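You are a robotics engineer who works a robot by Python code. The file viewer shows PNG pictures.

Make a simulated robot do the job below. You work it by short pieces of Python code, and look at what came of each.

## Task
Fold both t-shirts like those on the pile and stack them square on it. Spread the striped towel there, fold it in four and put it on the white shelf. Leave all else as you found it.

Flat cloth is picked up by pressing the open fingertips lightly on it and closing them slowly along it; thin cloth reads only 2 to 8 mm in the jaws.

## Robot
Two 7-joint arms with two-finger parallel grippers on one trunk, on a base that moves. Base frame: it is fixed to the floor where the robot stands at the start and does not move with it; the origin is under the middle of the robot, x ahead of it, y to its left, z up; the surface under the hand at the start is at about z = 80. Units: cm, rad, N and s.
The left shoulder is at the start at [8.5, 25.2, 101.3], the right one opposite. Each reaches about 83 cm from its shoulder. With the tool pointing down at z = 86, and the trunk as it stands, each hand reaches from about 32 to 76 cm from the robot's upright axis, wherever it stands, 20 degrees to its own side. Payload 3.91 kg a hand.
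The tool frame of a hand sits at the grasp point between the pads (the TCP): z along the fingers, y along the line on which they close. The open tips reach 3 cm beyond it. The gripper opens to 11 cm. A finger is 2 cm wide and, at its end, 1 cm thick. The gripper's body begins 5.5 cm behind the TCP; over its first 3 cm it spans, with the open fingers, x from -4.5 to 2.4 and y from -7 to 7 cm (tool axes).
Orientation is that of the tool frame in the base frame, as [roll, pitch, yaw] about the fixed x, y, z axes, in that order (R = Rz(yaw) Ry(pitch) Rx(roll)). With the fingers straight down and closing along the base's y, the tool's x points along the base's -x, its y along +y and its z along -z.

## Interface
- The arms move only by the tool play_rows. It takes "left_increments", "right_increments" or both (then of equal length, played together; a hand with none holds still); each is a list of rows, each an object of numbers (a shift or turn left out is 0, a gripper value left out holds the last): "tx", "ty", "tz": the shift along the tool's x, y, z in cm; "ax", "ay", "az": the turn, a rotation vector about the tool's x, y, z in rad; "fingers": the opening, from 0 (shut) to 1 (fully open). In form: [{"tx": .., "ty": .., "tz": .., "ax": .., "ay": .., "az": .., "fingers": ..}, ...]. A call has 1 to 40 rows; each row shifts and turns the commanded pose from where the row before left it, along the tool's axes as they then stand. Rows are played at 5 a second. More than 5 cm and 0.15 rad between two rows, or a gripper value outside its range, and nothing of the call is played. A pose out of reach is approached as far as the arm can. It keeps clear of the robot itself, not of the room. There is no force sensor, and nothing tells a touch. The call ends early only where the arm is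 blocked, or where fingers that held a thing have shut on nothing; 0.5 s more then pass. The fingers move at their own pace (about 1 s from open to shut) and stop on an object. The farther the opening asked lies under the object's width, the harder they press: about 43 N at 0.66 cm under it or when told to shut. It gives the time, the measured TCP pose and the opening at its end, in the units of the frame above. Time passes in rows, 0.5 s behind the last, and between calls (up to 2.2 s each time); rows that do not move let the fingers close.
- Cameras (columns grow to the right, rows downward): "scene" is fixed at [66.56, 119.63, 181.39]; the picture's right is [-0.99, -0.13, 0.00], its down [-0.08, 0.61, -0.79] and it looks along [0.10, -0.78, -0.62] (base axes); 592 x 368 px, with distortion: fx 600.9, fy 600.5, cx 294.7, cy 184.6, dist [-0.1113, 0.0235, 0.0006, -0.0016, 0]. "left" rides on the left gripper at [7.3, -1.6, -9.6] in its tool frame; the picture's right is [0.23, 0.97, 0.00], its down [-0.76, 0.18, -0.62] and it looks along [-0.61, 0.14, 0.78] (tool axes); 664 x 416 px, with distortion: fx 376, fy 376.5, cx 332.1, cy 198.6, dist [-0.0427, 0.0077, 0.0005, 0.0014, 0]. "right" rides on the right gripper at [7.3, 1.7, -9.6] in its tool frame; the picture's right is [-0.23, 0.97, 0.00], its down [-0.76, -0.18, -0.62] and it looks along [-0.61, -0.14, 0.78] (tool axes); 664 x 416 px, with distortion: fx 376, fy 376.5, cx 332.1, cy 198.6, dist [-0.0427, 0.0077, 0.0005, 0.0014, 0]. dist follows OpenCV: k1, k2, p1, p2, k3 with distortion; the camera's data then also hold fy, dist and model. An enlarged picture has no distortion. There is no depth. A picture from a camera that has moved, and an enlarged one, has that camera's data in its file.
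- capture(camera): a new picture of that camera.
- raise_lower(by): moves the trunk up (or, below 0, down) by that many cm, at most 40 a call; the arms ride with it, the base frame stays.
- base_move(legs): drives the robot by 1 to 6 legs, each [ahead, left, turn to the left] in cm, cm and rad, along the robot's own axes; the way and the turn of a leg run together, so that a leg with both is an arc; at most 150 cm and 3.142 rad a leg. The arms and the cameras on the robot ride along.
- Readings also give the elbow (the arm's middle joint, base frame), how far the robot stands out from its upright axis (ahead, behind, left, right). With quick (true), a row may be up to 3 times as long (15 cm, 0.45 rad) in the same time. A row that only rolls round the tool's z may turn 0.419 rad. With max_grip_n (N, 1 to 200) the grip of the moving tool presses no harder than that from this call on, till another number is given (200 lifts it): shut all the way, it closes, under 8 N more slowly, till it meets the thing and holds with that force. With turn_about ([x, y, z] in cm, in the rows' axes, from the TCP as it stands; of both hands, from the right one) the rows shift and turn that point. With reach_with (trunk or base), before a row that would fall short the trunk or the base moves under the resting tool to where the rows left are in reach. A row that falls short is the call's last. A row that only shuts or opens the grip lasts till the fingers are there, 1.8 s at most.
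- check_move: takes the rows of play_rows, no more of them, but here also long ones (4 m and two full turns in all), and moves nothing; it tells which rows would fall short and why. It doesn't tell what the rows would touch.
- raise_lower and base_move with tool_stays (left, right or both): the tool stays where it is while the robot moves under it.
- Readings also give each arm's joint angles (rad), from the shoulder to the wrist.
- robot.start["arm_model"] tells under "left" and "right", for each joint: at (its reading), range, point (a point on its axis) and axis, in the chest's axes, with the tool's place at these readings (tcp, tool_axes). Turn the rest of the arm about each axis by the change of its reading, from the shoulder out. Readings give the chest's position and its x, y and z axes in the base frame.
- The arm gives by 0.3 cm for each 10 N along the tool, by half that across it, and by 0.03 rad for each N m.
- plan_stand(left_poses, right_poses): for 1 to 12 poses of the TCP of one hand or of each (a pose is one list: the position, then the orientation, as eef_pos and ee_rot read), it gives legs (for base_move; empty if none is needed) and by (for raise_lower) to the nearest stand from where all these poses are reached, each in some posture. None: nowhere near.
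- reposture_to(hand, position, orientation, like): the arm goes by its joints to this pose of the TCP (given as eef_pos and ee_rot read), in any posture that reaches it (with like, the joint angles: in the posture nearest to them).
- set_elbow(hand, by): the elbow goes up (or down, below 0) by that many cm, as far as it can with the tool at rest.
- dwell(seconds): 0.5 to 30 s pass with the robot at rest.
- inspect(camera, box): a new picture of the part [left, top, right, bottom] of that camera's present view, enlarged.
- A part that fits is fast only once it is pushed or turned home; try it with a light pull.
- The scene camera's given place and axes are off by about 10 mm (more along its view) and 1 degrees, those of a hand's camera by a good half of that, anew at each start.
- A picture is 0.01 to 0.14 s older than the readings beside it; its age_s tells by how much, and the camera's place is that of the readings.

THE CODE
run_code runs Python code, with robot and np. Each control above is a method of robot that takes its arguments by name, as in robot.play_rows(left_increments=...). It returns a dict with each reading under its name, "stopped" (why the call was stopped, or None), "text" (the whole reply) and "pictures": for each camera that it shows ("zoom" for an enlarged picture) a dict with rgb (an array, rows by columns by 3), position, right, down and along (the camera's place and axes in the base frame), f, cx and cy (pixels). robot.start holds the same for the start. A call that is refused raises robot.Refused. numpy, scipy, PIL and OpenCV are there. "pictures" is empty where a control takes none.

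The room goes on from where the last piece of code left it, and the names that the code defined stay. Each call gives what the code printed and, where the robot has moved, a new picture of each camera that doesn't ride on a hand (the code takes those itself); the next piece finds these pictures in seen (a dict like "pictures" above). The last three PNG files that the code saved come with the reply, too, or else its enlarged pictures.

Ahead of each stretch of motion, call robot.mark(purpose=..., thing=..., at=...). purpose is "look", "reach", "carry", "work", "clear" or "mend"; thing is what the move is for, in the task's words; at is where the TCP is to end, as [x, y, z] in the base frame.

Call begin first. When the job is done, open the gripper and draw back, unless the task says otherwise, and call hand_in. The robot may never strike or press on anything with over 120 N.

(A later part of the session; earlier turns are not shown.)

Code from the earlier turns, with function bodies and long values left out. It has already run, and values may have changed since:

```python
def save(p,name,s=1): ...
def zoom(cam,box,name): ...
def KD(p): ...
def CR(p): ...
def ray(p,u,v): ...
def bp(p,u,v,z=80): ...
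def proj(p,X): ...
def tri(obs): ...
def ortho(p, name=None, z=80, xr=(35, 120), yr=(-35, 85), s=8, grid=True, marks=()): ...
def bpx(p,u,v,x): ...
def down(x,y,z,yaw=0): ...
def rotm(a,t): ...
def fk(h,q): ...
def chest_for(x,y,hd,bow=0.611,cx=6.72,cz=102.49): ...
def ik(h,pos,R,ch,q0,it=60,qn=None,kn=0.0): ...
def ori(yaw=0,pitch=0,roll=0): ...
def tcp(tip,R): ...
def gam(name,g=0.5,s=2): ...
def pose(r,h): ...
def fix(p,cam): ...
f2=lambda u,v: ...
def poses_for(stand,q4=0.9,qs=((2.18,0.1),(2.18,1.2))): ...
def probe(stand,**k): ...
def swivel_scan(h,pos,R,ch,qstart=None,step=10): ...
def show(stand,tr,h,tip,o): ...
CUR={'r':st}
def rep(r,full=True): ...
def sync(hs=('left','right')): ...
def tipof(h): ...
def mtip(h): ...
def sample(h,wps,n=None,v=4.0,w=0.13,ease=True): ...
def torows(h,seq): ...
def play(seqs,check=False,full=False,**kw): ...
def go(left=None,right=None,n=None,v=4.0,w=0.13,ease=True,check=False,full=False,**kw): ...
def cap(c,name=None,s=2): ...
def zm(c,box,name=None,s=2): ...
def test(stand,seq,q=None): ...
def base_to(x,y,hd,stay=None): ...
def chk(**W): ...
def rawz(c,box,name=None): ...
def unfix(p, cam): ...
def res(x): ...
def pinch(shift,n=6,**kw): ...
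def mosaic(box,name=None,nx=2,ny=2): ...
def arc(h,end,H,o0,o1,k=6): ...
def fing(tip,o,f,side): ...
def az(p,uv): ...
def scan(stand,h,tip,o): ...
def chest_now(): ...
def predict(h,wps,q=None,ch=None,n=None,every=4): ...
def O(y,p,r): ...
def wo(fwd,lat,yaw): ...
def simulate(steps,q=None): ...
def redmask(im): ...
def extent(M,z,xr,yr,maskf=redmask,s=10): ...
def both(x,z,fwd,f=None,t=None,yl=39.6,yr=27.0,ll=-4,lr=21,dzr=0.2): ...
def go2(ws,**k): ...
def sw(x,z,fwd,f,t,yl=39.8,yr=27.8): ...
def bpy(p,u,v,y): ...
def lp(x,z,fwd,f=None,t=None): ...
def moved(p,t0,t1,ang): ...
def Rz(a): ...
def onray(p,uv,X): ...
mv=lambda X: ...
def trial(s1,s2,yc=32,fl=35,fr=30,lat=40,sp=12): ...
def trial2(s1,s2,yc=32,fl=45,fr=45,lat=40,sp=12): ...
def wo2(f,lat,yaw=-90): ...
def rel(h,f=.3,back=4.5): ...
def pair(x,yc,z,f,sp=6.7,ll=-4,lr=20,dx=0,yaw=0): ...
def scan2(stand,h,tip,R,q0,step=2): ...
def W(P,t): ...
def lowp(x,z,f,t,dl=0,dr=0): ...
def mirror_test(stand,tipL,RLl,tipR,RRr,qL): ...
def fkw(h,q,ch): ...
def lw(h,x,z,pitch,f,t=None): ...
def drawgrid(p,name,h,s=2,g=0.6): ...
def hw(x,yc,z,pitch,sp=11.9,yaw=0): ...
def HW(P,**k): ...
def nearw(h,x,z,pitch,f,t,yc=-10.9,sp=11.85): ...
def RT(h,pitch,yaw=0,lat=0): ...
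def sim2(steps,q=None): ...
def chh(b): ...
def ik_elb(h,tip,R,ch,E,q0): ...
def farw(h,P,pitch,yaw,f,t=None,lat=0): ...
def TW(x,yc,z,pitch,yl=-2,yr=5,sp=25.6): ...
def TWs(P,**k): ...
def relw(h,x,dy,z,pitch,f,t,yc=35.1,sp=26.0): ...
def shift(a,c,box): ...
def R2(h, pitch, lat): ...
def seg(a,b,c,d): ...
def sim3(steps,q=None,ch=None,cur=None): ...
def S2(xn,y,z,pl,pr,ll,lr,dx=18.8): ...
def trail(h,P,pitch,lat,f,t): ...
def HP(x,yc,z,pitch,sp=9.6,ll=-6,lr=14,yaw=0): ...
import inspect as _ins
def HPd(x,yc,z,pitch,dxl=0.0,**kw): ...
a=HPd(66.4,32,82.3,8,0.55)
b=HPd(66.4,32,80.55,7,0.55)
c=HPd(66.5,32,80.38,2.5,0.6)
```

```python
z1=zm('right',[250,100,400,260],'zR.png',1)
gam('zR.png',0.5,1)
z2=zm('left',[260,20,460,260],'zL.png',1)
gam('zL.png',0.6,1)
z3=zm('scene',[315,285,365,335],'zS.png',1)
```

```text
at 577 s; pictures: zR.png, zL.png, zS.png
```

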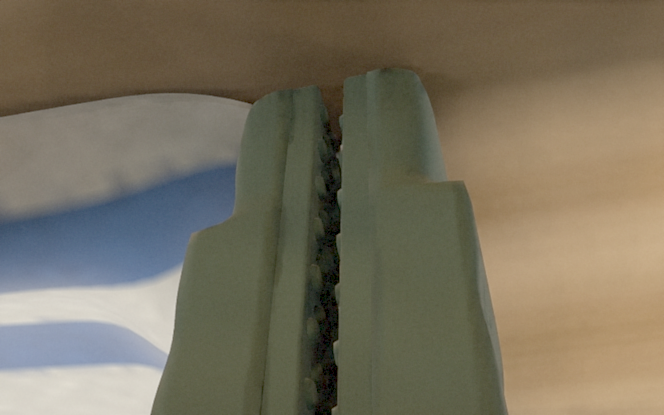

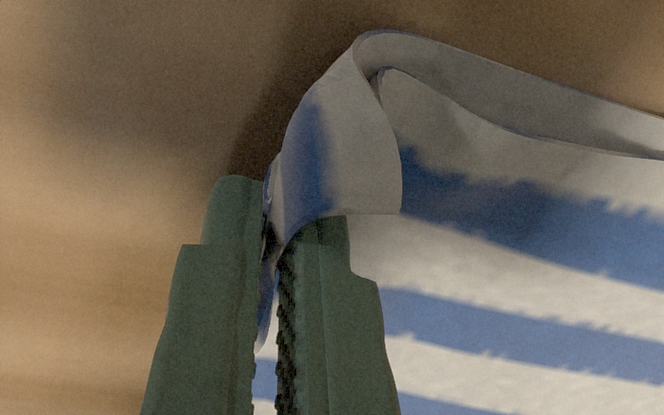

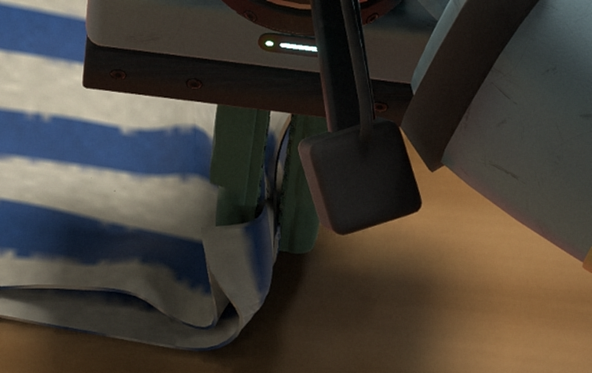

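```python
print(tipof('left'),tipof('right'))
a=HPd(68.2,32,82.6,12,0.6); b=HPd(69.4,32,85.5,26,0.6)
sim3([a,b])
robot.mark(purpose='carry',thing='striped towel',at=[68.4,32,88.2])
r=go(left=[a['left']+(None,),b['left']+(None,)],right=[a['right']+(None,),b['right']+(None,)],n=7)
rep(CUR['r'])
pL=cap('left','L13.png'); pR=cap('right','R13.png')
M=mosaic([235,240,375,335],'M13.png',2,2)
```

```text
[68.3  36.8  80.38] [67.7  27.2  80.43]
l [68.8 36.8 82.6] elb [40. 56. 96.] max [41. 56.] wr [ 64.  39. 104.] q [ 0.31  0.5  -0.47  2.07  0.51 -1.68 -0.93] 
r [68.2 27.2 82.6] elb [53. -6. 98.] max [53. -6.] wr [ 64.  22. 103.] q [ 0.76  0.   -1.16  1.61  0.45 -1.53 -0.36] 
   gap arm 16.8 hands 12.4
l [70.  36.8 85.5] elb [37. 57. 96.] max [39. 57.] wr [ 60.  39. 105.] q [ 0.23  0.55 -0.47  2.21  0.35 -1.53 -0.91] 
r [69.4 27.2 85.5] elb [53. -7. 98.] max [53. -7.] wr [ 60.  22. 105.] q [ 0.77  0.04 -1.25  1.74  0.23 -1.52 -0.29] 
   gap arm 16.8 hands 12.4
l tcp [68.68, 37.02, 88.09] open 0.33 elb [37.4, 57.6, 96.29] 
r tcp [68.15, 26.56, 88.16] open 0.22 elb [53.19, -7.41, 98.5] 
  dev left [-0.01 -0.09 -0.09]
l tcp [68.68, 37.02, 88.09] open 0.33 elb [37.4, 57.6, 96.29] q [0.236, 0.553, -0.475, 2.211, 0.351, -1.531, -0.899]
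r tcp [68.15, 26.56, 88.16] open 0.22 elb [53.19, -7.41, 98.5] q [0.787, 0.037, -1.262, 1.738, 0.236, -1.518, -0.274]
t 578.4 base [31.86, 16.16, 0.007] chest [31.04, 16.02, 125.44] [0.9858, 0.0051, -0.1677] out [40.0, 28.0, 50.0, 32.0] [-50.4, 1.0]
at 578 s; pictures: scene, L13.png, R13.png, M13.png
```

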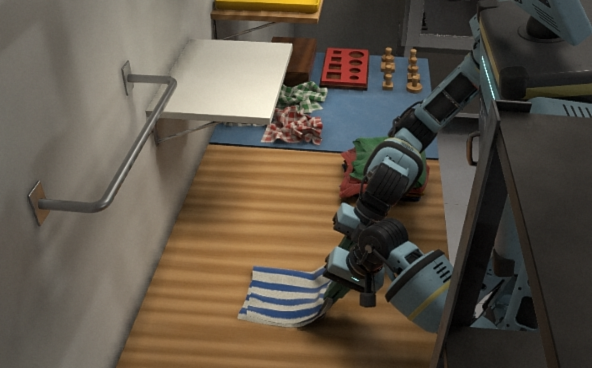

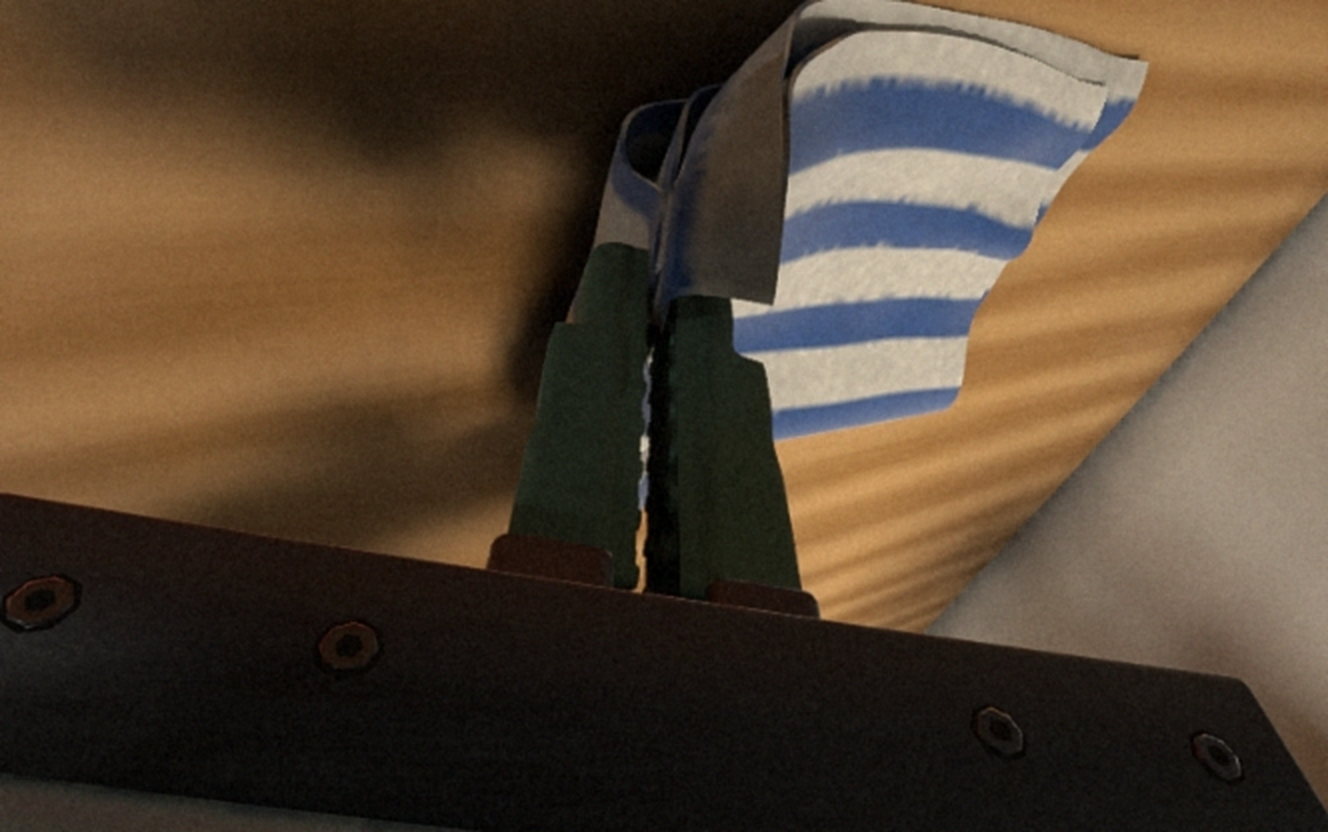

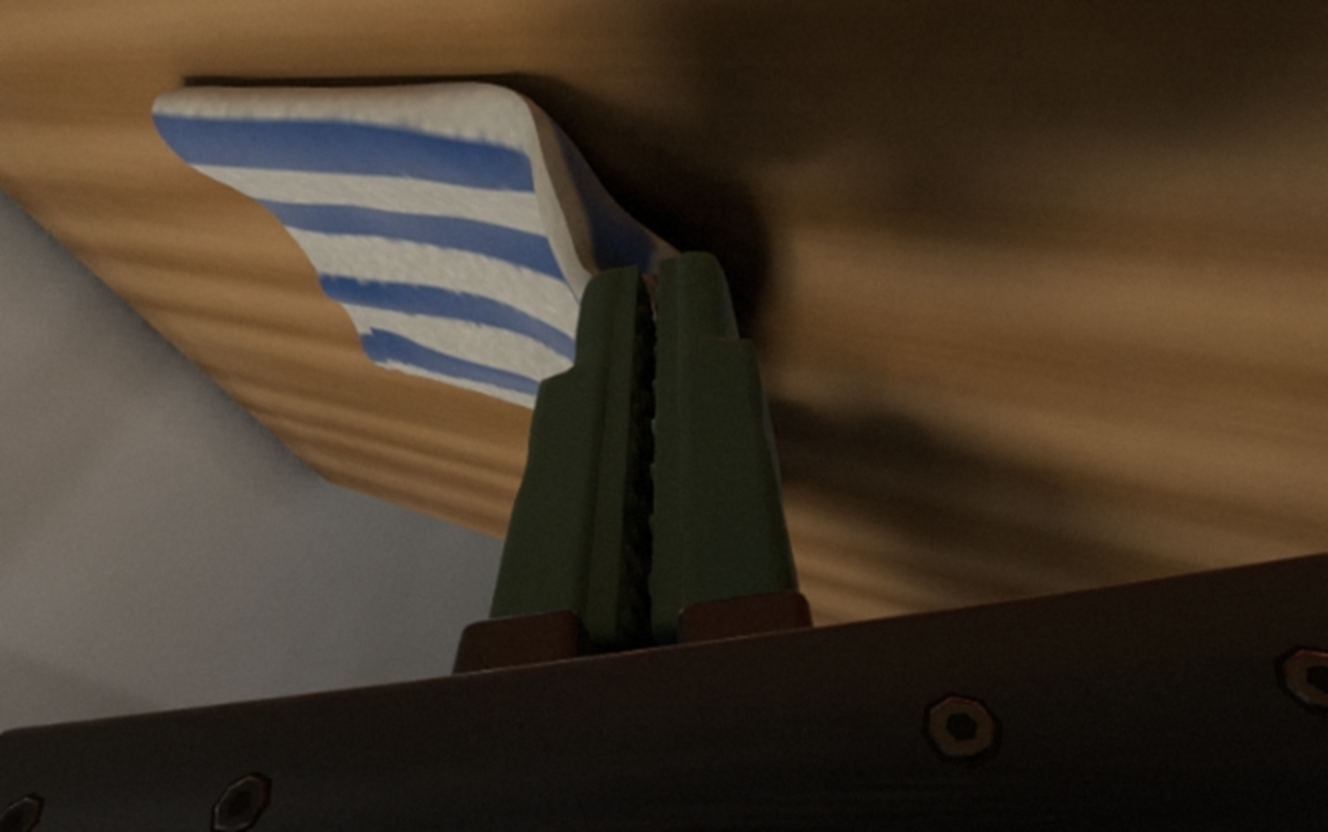

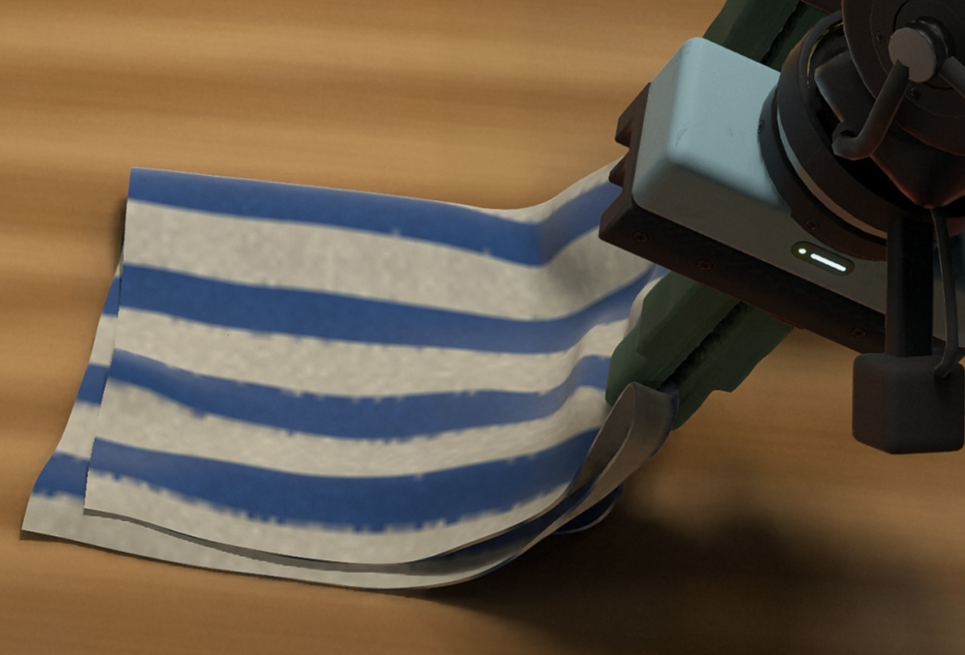

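```python
z2=zm('left',[260,0,460,200],'zL.png',2)
gam('zL.png',0.55,1)
z1=zm('right',[220,20,420,200],'zR.png',2)
gam('zR.png',0.5,1)
z3=zm('scene',[295,270,360,335],'zS.png',2)
gam('zS.png',0.6,1)
```

```text
at 578 s; pictures: zL.png, zR.png, zS.png
```

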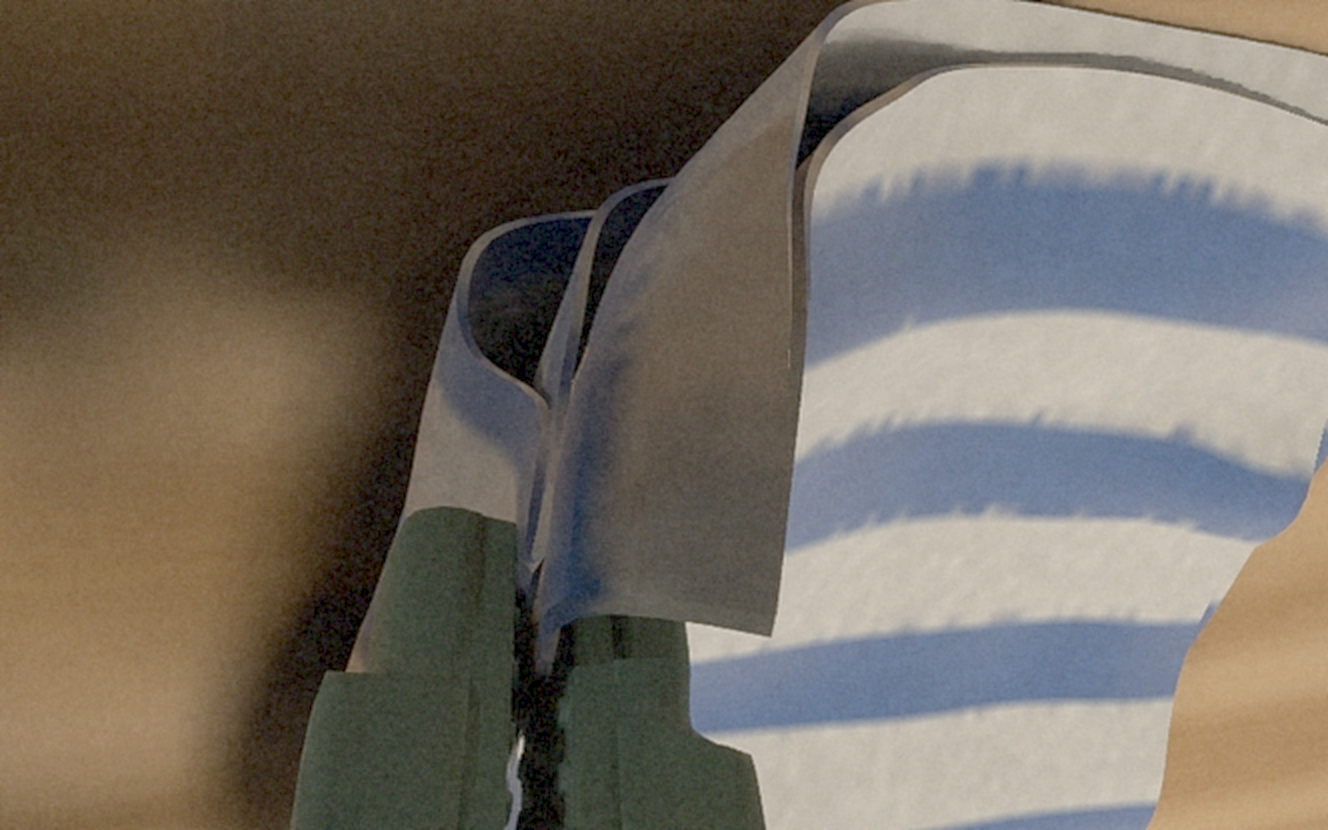

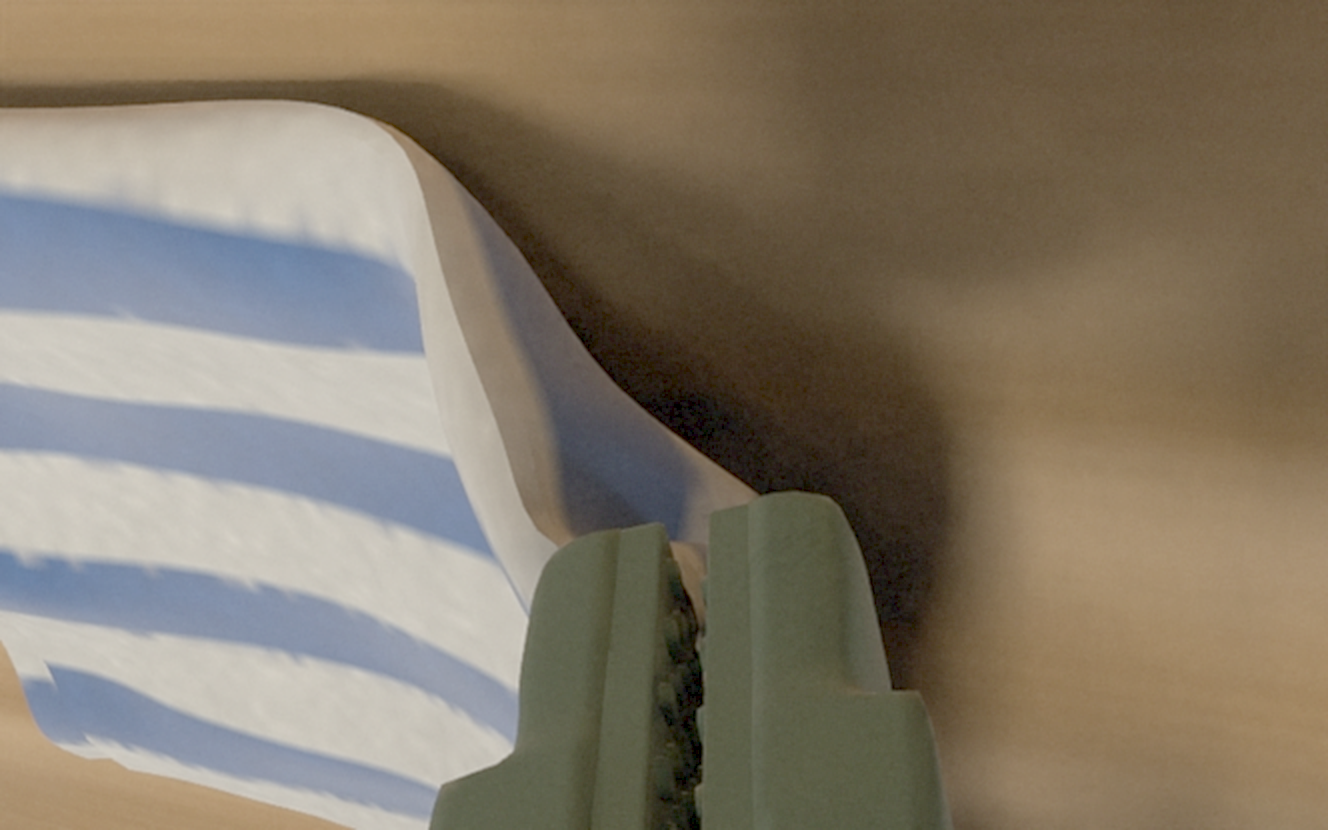

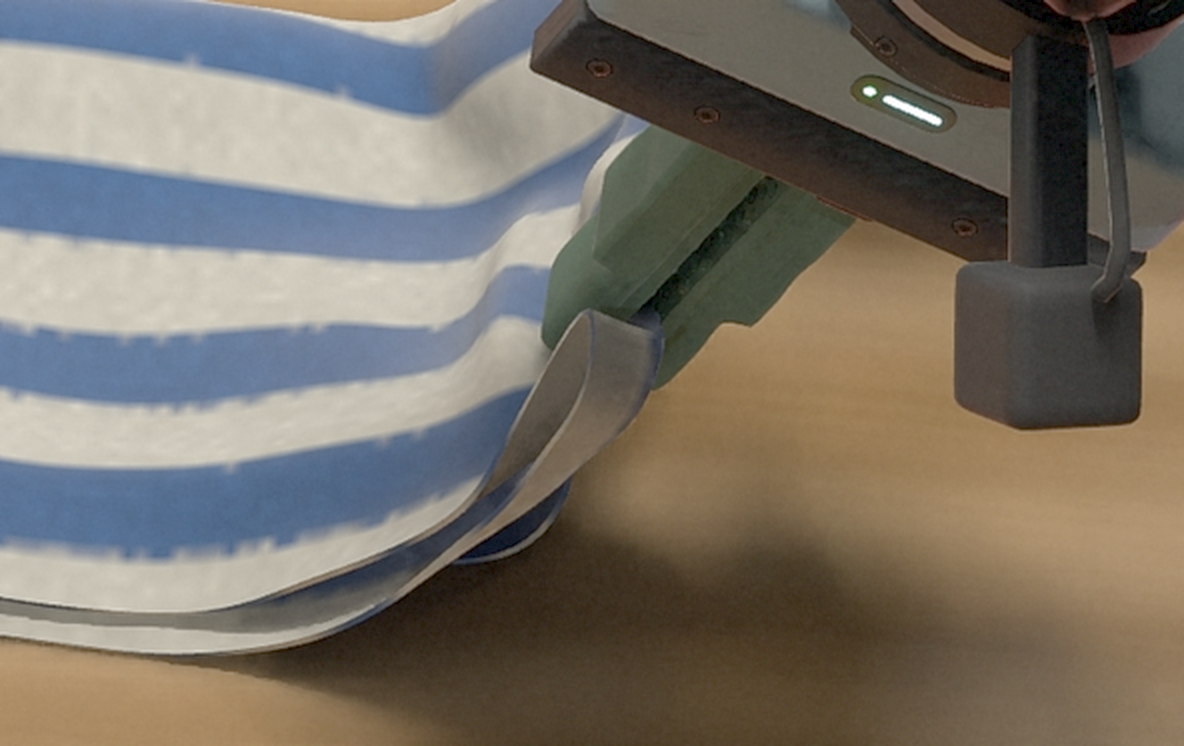

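```python
path=[HPd(74,32,92.5,40,0.5),HPd(80,32,102,57,0.3),HPd(85,30,122,78,0.1),HPd(88,24,138,85,0),HPd(92,11,138.5,85,0)]
res=sim3(path)
```

```text
l [74.5 36.8 92.5] elb [39. 58. 97.] max [39. 58.] wr [ 60.  39. 109.] q [ 0.3   0.56 -0.45  2.29  0.26 -1.47 -0.9 ] 
r [74.  27.2 92.5] elb [ 56.  -8. 101.] max [56. -8.] wr [ 60.  22. 109.] q [ 0.89  0.04 -1.28  1.81  0.1  -1.55 -0.28] 
   gap arm 16.8 hands 12.4
l [ 80.3  36.8 102. ] elb [43. 57. 98.] max [43. 58.] wr [ 62.  39. 114.] q [ 0.43  0.54 -0.43  2.32  0.16 -1.38 -0.93] 
r [ 80.   27.2 102. ] elb [ 59.  -7. 104.] max [59. -7.] wr [ 62.  22. 114.] q [ 1.04  0.04 -1.27  1.82 -0.03 -1.52 -0.31] 
   gap arm 16.8 hands 12.4
l [ 85.1  34.8 122. ] elb [ 54.  54. 103.] max [54. 57.] wr [ 64.  37. 127.] q [ 0.84  0.43 -0.42  2.32  0.12 -1.46 -0.99] 
r [ 85.   25.2 122. ] elb [ 64.  -8. 113.] max [64. -7.] wr [ 64.  20. 126.] q [ 1.33  0.05 -1.15  1.89 -0.06 -1.54 -0.45] 
   gap arm 16.8 hands 12.4
l [ 88.   28.8 138. ] elb [ 64.  47. 113.] max [64. 53.] wr [ 66.  31. 140.] q [ 1.3   0.21 -0.5   2.07  0.1  -1.61 -1.03] 
r [ 88.   19.2 138. ] elb [ 66. -11. 121.] max [66. -8.] wr [ 67.  14. 140.] q [ 1.57  0.13 -0.92  1.85  0.15 -1.51 -0.64] 
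   gap arm 16.8 hands 12.4
l [ 92.   15.8 138.5] elb [ 65.  38. 117.] max [65. 46.] wr [ 70.  18. 140.] q [ 1.42 -0.06 -0.69  1.71 -0.1  -1.5  -0.91] 
r [ 92.    6.2 138.5] elb [ 64. -21. 120.] max [ 66. -12.] wr [ 71.   1. 140.] q [ 1.5   0.43 -0.76  1.91  0.36 -1.33 -0.78] 
   gap arm 16.8 hands 12.4
at 578 s; pictures: none, as the robot has not moved
```

```python
path=[HPd(74,31.4,92.5,40,0.5),HPd(80.5,29.6,102,57,0.3),HPd(84,27,122,78,0.1),HPd(87,24,138,85,0)]
res=sim3(path)
```

```text
l [74.5 36.2 92.5] elb [40. 57. 97.] max [40. 58.] wr [ 60.  39. 109.] q [ 0.31  0.54 -0.46  2.29  0.24 -1.48 -0.9 ] 
r [74.  26.6 92.5] elb [ 56.  -8. 101.] max [56. -8.] wr [ 60.  21. 109.] q [ 0.89  0.06 -1.27  1.83  0.1  -1.55 -0.28] 
   gap arm 16.8 hands 12.4
l [ 80.8  34.4 102. ] elb [44. 55. 97.] max [44. 57.] wr [ 62.  37. 114.] q [ 0.48  0.48 -0.49  2.29  0.1  -1.41 -0.92] 
r [ 80.5  24.8 102. ] elb [ 59. -10. 104.] max [59. -8.] wr [ 63.  19. 114.] q [ 1.03  0.11 -1.25  1.88 -0.01 -1.51 -0.33] 
   gap arm 16.8 hands 12.4
l [ 84.1  31.8 122. ] elb [ 55.  51. 102.] max [55. 55.] wr [ 63.  34. 127.] q [ 0.86  0.35 -0.5   2.34  0.03 -1.53 -0.98] 
r [ 84.   22.2 122. ] elb [ 64. -11. 112.] max [ 64. -10.] wr [ 63.  17. 126.] q [ 1.31  0.13 -1.13  2.   -0.04 -1.57 -0.46] 
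   gap arm 16.8 hands 12.4
l [ 87.   28.8 138. ] elb [ 64.  46. 113.] max [64. 51.] wr [ 65.  31. 140.] q [ 1.29  0.19 -0.48  2.11  0.09 -1.64 -1.05] 
r [ 87.   19.2 138. ] elb [ 66. -11. 121.] max [ 66. -11.] wr [ 66.  14. 140.] q [ 1.57  0.13 -0.92  1.88  0.15 -1.54 -0.63] 
   gap arm 16.8 hands 12.4
at 578 s; pictures: none, as the robot has not moved
```

```python
robot.mark(purpose='carry',thing='striped towel',at=[84,24,138.3])
r=go(left=[p['left']+(None,) for p in path],right=[p['right']+(None,) for p in path],n=26)
rep(CUR['r'])
pL=cap('left','L14.png'); pR=cap('right','R14.png')
z3=zm('scene',[170,40,330,200],'zS.png',2)
```

```text
l tcp [84.07, 28.99, 138.15] open 0.33 elb [63.61, 46.21, 113.0] 
r tcp [84.08, 18.56, 138.25] open 0.22 elb [66.28, -10.61, 121.01] 
  dev left [ 0.04 -0.12 -0.11]
l tcp [84.07, 28.99, 138.15] open 0.33 elb [63.61, 46.21, 113.0] q [1.285, 0.187, -0.483, 2.103, 0.087, -1.641, -1.047]
r tcp [84.08, 18.56, 138.25] open 0.22 elb [66.28, -10.61, 121.01] q [1.562, 0.119, -0.913, 1.883, 0.145, -1.541, -0.642]
t 584.1 base [31.86, 16.16, 0.007] chest [31.04, 16.0, 125.43] [0.9858, 0.0051, -0.168] out [56.0, 28.0, 37.0, 34.0] [-50.4, 1.0]
at 585 s; pictures: scene, L14.png, R14.png, zS.png
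```

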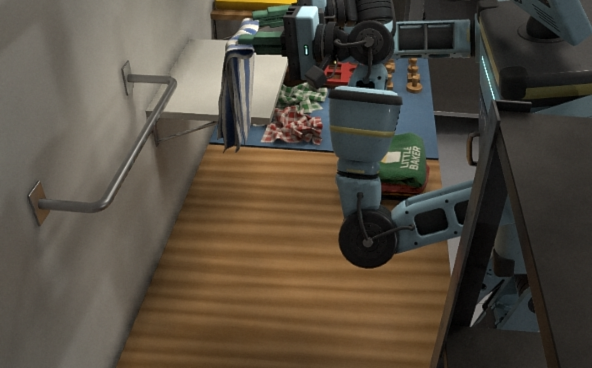

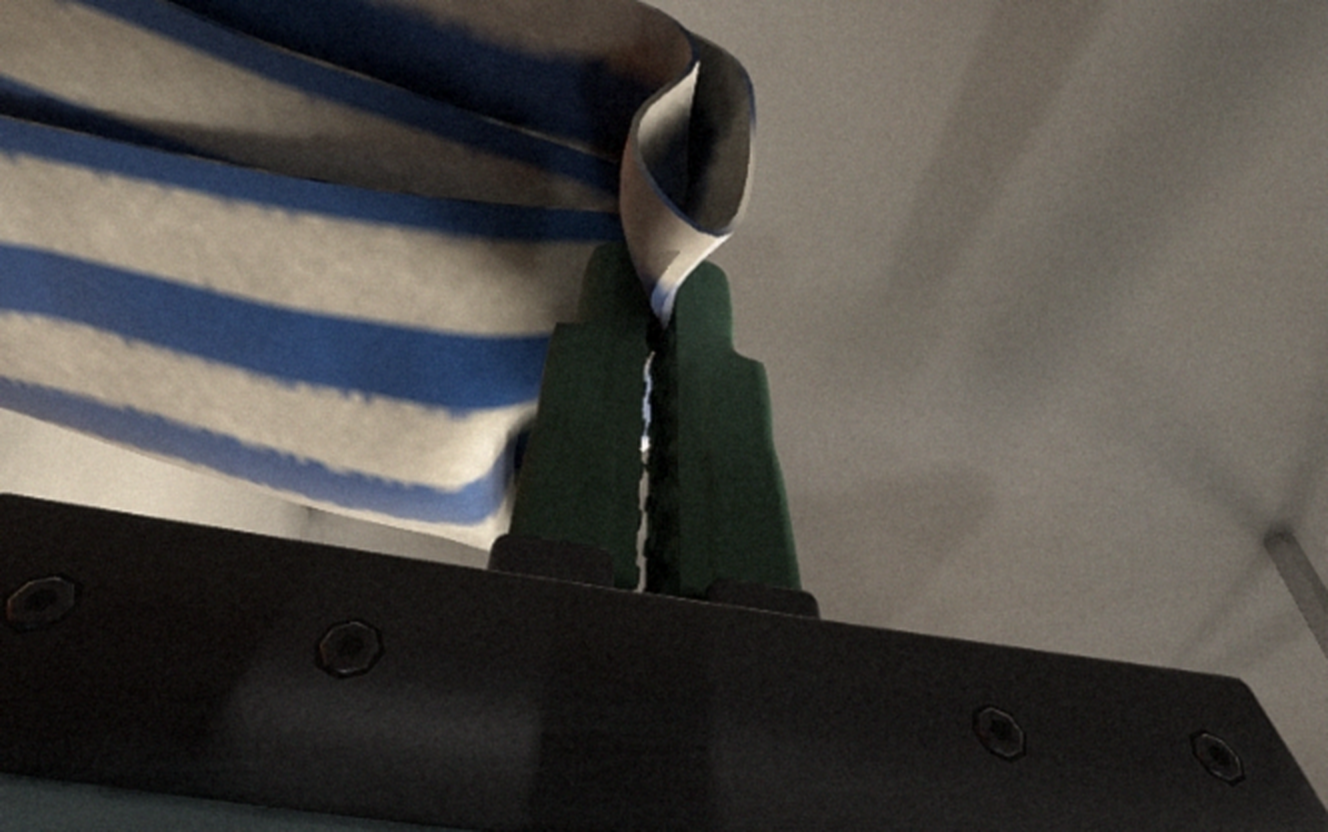

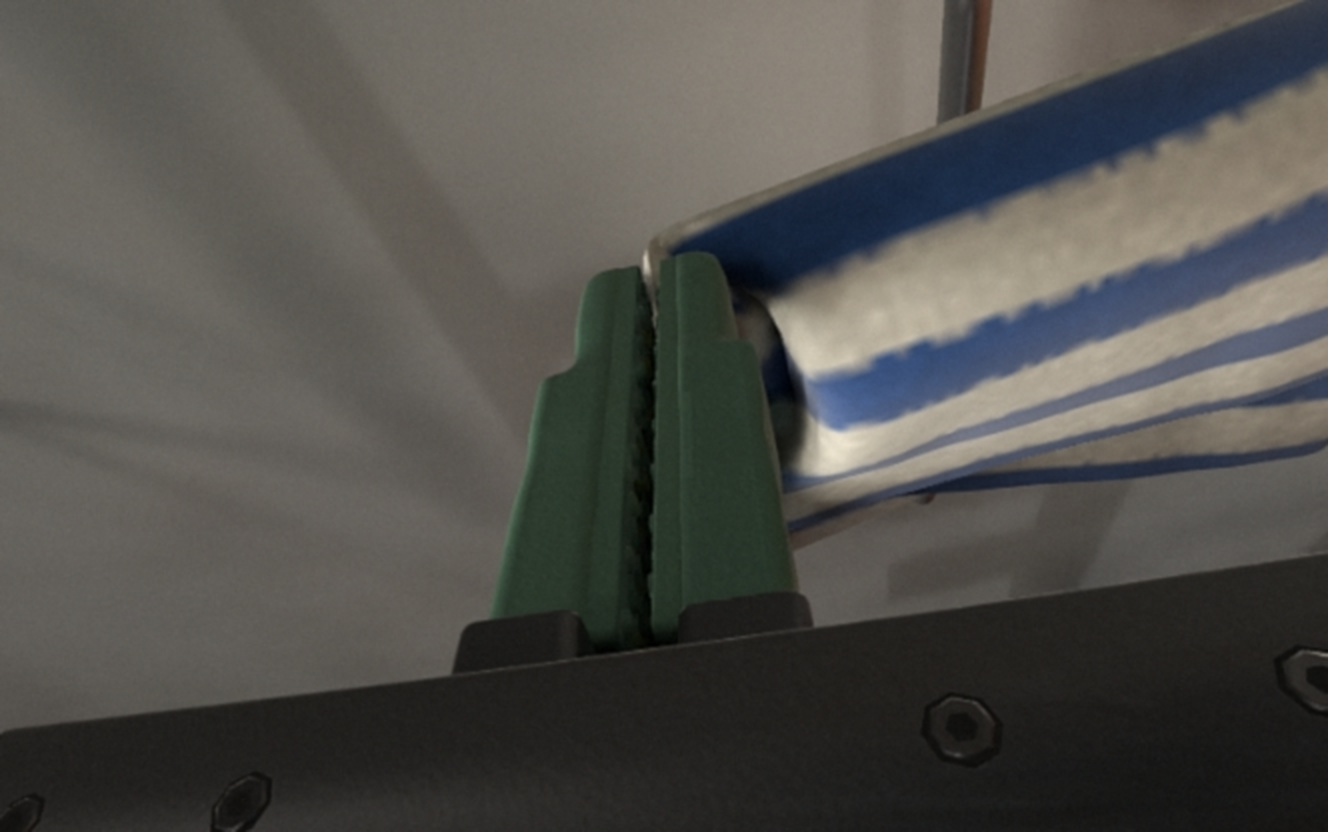

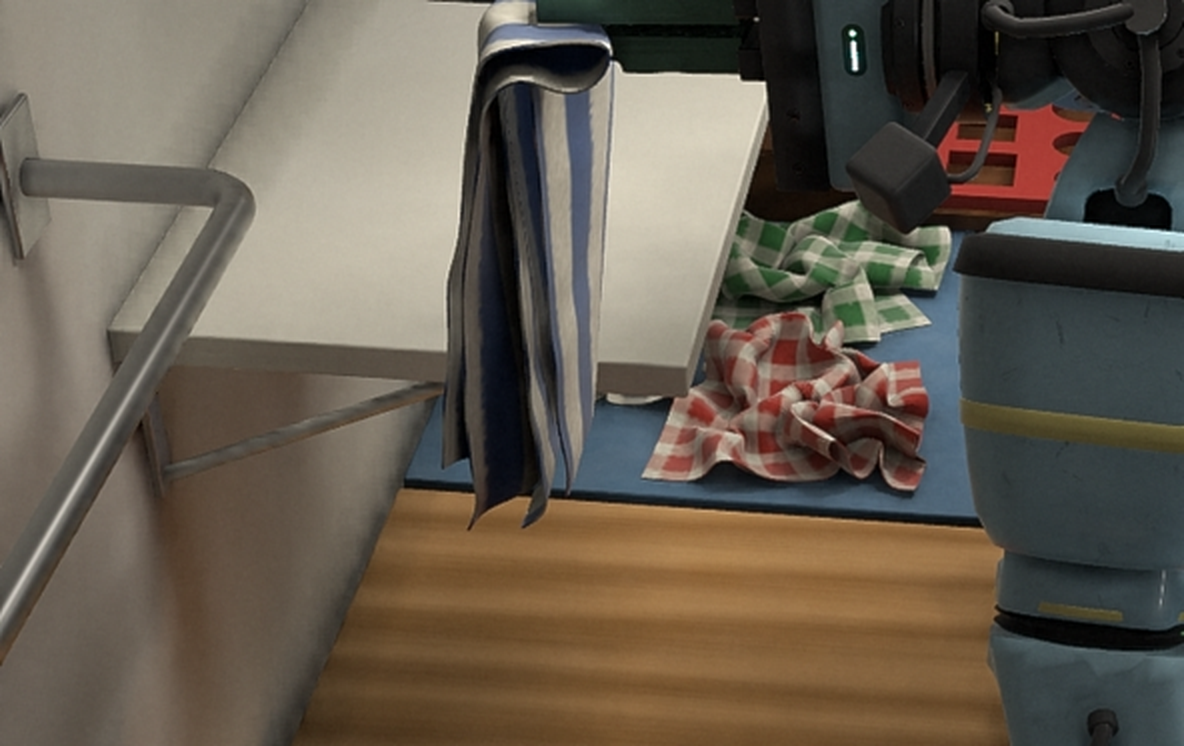

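```python
for nm,(u,v),y in (('L3',(472,528),32.8),('L4',(445,465),32.3),('L2',(525,525),30.5),('L1',(570,495),30.3),('top tube',(608,50),32.8)):
    print(nm,[np.round(bpy(z3,*f2(u,v),yy),1).tolist() for yy in (y-1,y,y+1)])
for nm,(u,v) in (('shelf FL',(688,368)),('shelf BL',(110,328)),('shelf FR',(767,82))):
    print(nm,np.round(bp(z3,*f2(u,v),115.1),1))
print(np.round(bp(z3,*f2(0,0),115.1),1), z3['rgb'].shape)
```

```text
L3 [[90.9, 31.8, 116.8], [90.7, 32.8, 117.6], [90.4, 33.8, 118.3]]
L4 [[91.9, 31.3, 119.4], [91.7, 32.3, 120.1], [91.4, 33.3, 120.8]]
L2 [[89.3, 29.5, 115.5], [89.1, 30.5, 116.2], [88.8, 31.5, 116.9]]
L1 [[87.4, 29.3, 117.0], [87.2, 30.3, 117.7], [87.0, 31.3, 118.4]]
top tube [[84.6, 31.8, 137.8], [84.4, 32.8, 138.3], [84.2, 33.8, 138.8]]
shelf FL [ 84.8  16.3 115.1]
shelf BL [111.2  16.3 115.1]
shelf FR [ 85.  -11.8 115.1]
[128.1 -16.  115.1] (373, 592, 3)
at 585 s; pictures: none, as the robot has not moved
```

```python
S=seen['scene']
for z in (100,110,115,125):
    print(z,np.round(bp(S,318,20,z),1),np.round(bp(S,214,18,z),1))
for nm,(u,v),z in (('spine far',(135,158),81),('L4 corner',(88,493),80.7),('L3 corner',(27,523),80.4),('L3 edge',(95,360),80.6),('bot tube',(778,545),80.5),('top tube',(738,610),80.5)):
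    print(nm,np.round(bp(M,u,v,z),1))
pre=[HP(88.5,20.5,140.2,85),HP(90.5,15,140.6,84)]
q,cur=sim3(pre)
ch=chest_for(33,9,np.radians(-4))
def mv(cur,b0,b1):
    d=np.radians(b1[2]-b0[2]); Rz=np.array([[np.cos(d),-np.sin(d),0],[np.sin(d),np.cos(d),0],[0,0,1]])
    return {h:(Rz@(np.array(t)-[b0[0],b0[1],0])+[b1[0],b1[1],0],Rz@R) for h,(t,R) in cur.items()}
cur2=mv(cur,(31.86,16.16,0.4),(33,9,-4))
print(cur2['left'][0],cur2['right'][0])
lay=[HP(101,2.6,140.2,81),HP(108.3,2.6,138.2,78),HP(107,2.6,135,75),HP(100,2.6,127,64),HP(92,2.6,119.3,49),HP(88.7,2.6,116.5,42)]
_=sim3(lay,q,ch,cur2)
```

```text
100 [ 84.4 -75.8 100. ] [120.3 -73.1 100. ]
110 [ 82.2 -51.8 110. ] [113.7 -49.4 110. ]
115 [ 81.1 -39.8 115. ] [110.4 -37.6 115. ]
125 [ 78.9 -15.8 125. ] [103.8 -13.9 125. ]
spine far [87.9 25.1 81. ]
L4 corner [86.9 39.2 80.7]
L3 corner [88.6 40.3 80.4]
L3 edge [87.7 33.7 80.6]
bot tube [65.4 38.3 80.5]
top tube [66.5 40.9 80.5]
l [ 88.5  25.3 140.2] elb [ 65.  43. 116.] max [65. 46.] wr [ 67.  28. 142.] q [ 1.37  0.11 -0.53  1.98  0.04 -1.63 -1.03] 
r [ 88.5  15.7 140.2] elb [ 66. -13. 122.] max [ 66. -11.] wr [ 67.  10. 142.] q [ 1.58  0.19 -0.85  1.87  0.23 -1.5  -0.7 ] 
   gap arm 16.8 hands 12.4
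l [ 90.5  19.8 140.6] elb [ 65.  39. 118.] max [65. 43.] wr [ 69.  22. 143.] q [ 1.44 -0.01 -0.6   1.81 -0.03 -1.59 -0.98] 
r [ 90.5  10.2 140.6] elb [ 65. -17. 121.] max [ 66. -14.] wr [ 69.   5. 143.] q [ 1.56  0.31 -0.77  1.88  0.33 -1.44 -0.77] 
   gap arm 16.8 hands 12.4
[ 91.75   8.13 140.6 ] [ 91.01  -1.44 140.6 ]
l [101.    7.4 140.2] elb [ 70.  21. 116.] max [71. 21.] wr [ 79.  10. 144.] q [ 2.58 -0.31 -0.18  0.87 -0.13 -1.47 -1.23] 
r [101.   -2.2 140.2] elb [ 68. -21. 118.] max [ 68. -21.] wr [ 80.  -8. 144.] q [ 2.65  0.13 -0.76  1.    0.79 -1.28 -1.11] 
   gap arm 16.8 hands 12.4
l [108.3   7.4 138.2] elb [ 67.  21. 122.] max [70. 21.] wr [ 87.  10. 142.] q [ 2.78 -0.31 -0.12  0.28 -0.1  -1.11 -1.2 ] ERR 0.8
r [108.3  -2.2 138.2] elb [ 66. -15. 121.] max [ 68. -15.] wr [ 87.  -8. 143.] q [ 2.75 -0.06 -0.74  0.42  0.85 -1.04 -1.37] 
   gap arm 16.8 hands 12.4
l [107.    7.4 135. ] elb [ 64.  21. 124.] max [66. 21.] wr [ 87.   9. 142.] q [ 2.89 -0.34 -0.11  0.05 -0.07 -1.06 -1.18] ERR 1.5
r [107.   -2.2 135. ] elb [ 69. -18. 118.] max [ 69. -15.] wr [ 86.  -8. 141.] q [ 2.62  0.05 -0.77  0.75  0.82 -1.19 -1.21] 
   gap arm 16.3 hands 12.4
l [100.    7.4 127. ] elb [ 63.  19. 124.] max [64. 21.] wr [ 84.   6. 142.] q [ 2.92 -0.38 -0.4   0.05  0.29 -1.34 -1.14] ERR 8.7
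r [100.   -2.2 127. ] elb [ 70. -24. 112.] max [ 70. -19.] wr [ 81.  -8. 136.] q [ 2.46  0.21 -0.77  1.28  0.87 -1.54 -0.95] 
   gap arm 14.9 hands 12.3
l [ 92.    7.4 119.3] elb [ 64.  17. 122.] max [64. 17.] wr [ 84.   5. 142.] q [ 2.94 -0.38 -1.56  0.05  1.58 -1.65 -1.1 ] ERR 14.7
r [ 92.   -2.2 119.3] elb [ 71. -26. 109.] max [ 71. -24.] wr [ 76.  -8. 133.] q [ 2.35  0.28 -0.72  1.58  1.04 -1.85 -0.72] 
   gap arm 14.3 hands 12.2
l [ 88.7   7.4 116.5] elb [ 64.  17. 122.] max [64. 17.] wr [ 84.   5. 142.] q [ 2.94 -0.38 -1.56  0.05  1.64 -1.77 -1.08] ERR 16.5
r [ 88.7  -2.2 116.5] elb [ 71. -26. 108.] max [ 71. -26.] wr [ 74.  -8. 132.] q [ 2.32  0.28 -0.69  1.66  1.13 -1.97 -0.62] 
   gap arm 16.0 hands 12.2
at 585 s; pictures: none, as the robot has not moved
```

```python
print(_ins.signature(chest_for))
ch=chest_for(33,9,np.radians(-4),bow=.167,cx=-.8,cz=125.45)
_=sim3(lay,q,ch,cur2)
```

```text
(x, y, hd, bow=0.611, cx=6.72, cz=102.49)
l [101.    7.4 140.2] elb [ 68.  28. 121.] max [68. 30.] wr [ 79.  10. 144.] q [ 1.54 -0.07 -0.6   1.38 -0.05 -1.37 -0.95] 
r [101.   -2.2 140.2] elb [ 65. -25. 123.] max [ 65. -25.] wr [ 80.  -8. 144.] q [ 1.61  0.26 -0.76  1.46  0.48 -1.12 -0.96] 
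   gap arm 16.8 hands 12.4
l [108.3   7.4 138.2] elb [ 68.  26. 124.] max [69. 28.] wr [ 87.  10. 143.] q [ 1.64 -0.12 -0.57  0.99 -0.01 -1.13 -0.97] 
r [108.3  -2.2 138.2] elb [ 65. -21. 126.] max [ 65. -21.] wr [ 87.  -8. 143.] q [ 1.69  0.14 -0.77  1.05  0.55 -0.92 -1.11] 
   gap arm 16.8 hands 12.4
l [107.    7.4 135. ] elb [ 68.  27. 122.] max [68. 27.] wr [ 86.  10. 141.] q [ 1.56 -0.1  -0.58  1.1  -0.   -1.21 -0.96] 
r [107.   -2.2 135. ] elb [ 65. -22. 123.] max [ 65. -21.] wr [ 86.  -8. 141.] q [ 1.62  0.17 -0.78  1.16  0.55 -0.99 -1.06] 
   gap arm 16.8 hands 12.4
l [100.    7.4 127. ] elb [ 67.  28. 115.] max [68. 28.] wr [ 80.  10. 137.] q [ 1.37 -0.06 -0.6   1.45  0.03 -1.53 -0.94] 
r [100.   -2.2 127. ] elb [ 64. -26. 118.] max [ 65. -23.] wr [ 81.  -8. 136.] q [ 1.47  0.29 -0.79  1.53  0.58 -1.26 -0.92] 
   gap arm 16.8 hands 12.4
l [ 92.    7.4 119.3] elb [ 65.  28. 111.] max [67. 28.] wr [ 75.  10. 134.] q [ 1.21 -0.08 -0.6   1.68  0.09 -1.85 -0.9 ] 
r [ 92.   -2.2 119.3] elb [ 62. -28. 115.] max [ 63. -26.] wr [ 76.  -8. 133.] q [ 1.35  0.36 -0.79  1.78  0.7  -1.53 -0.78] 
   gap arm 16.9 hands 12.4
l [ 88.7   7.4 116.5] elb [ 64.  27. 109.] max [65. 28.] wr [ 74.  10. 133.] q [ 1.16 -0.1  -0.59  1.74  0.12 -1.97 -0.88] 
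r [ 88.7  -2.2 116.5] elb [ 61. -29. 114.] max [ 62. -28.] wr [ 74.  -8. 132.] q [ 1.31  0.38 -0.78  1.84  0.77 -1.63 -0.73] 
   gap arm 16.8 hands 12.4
at 585 s; pictures: none, as the robot has not moved
```

```python
robot.mark(purpose='carry',thing='striped towel',at=[88.4,3.3,140.9])
r=go(left=[p['left']+(None,) for p in pre],right=[p['right']+(None,) for p in pre],n=7)
r=base_to(33,9,-4)
rep(CUR['r']); print(tipof('left'),tipof('right'),mtip('left'),mtip('right'))
pL=cap('left','L15.png'); pR=cap('right','R15.png')
z3=zm('scene',[140,0,330,140],'zS.png',2)
```

```text
l tcp [87.61, 20.02, 140.83] open 0.33 elb [65.39, 39.52, 117.6] 
r tcp [87.62, 9.54, 140.92] open 0.22 elb [65.4, -17.38, 121.8] 
  dev left [ 0.08 -0.09 -0.08]
l tcp [88.73, 8.8, 140.83] open 0.33 elb [68.09, 29.91, 117.5] q [1.438, -0.003, -0.609, 1.806, -0.023, -1.583, -0.977]
r tcp [87.86, -1.62, 140.9] open 0.22 elb [63.7, -26.81, 121.81] q [1.573, 0.316, -0.784, 1.881, 0.342, -1.435, -0.757]
t 588.8 base [33.04, 9.28, -0.071] chest [32.05, 9.16, 125.44] [0.9831, -0.0713, -0.1684] out [59.0, 28.0, 32.0, 41.0] [-50.4, 1.1]
l tcp [88.73, 8.8, 140.83] open 0.33 elb [68.09, 29.91, 117.5] q [1.438, -0.003, -0.609, 1.806, -0.023, -1.583, -0.977]
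r tcp [87.86, -1.62, 140.9] open 0.22 elb [63.7, -26.81, 121.81] q [1.573, 0.316, -0.784, 1.881, 0.342, -1.435, -0.757]
t 588.8 base [33.04, 9.28, -0.071] chest [32.05, 9.16, 125.44] [0.9831, -0.0713, -0.1684] out [59.0, 28.0, 32.0, 41.0] [-50.4, 1.1]
[ 91.66   8.25 140.52] [ 90.8   -1.11 140.59] [ 91.66   8.25 140.52] [ 90.8   -1.11 140.59]
at 590 s; pictures: scene, L15.png, R15.png, zS.png
```

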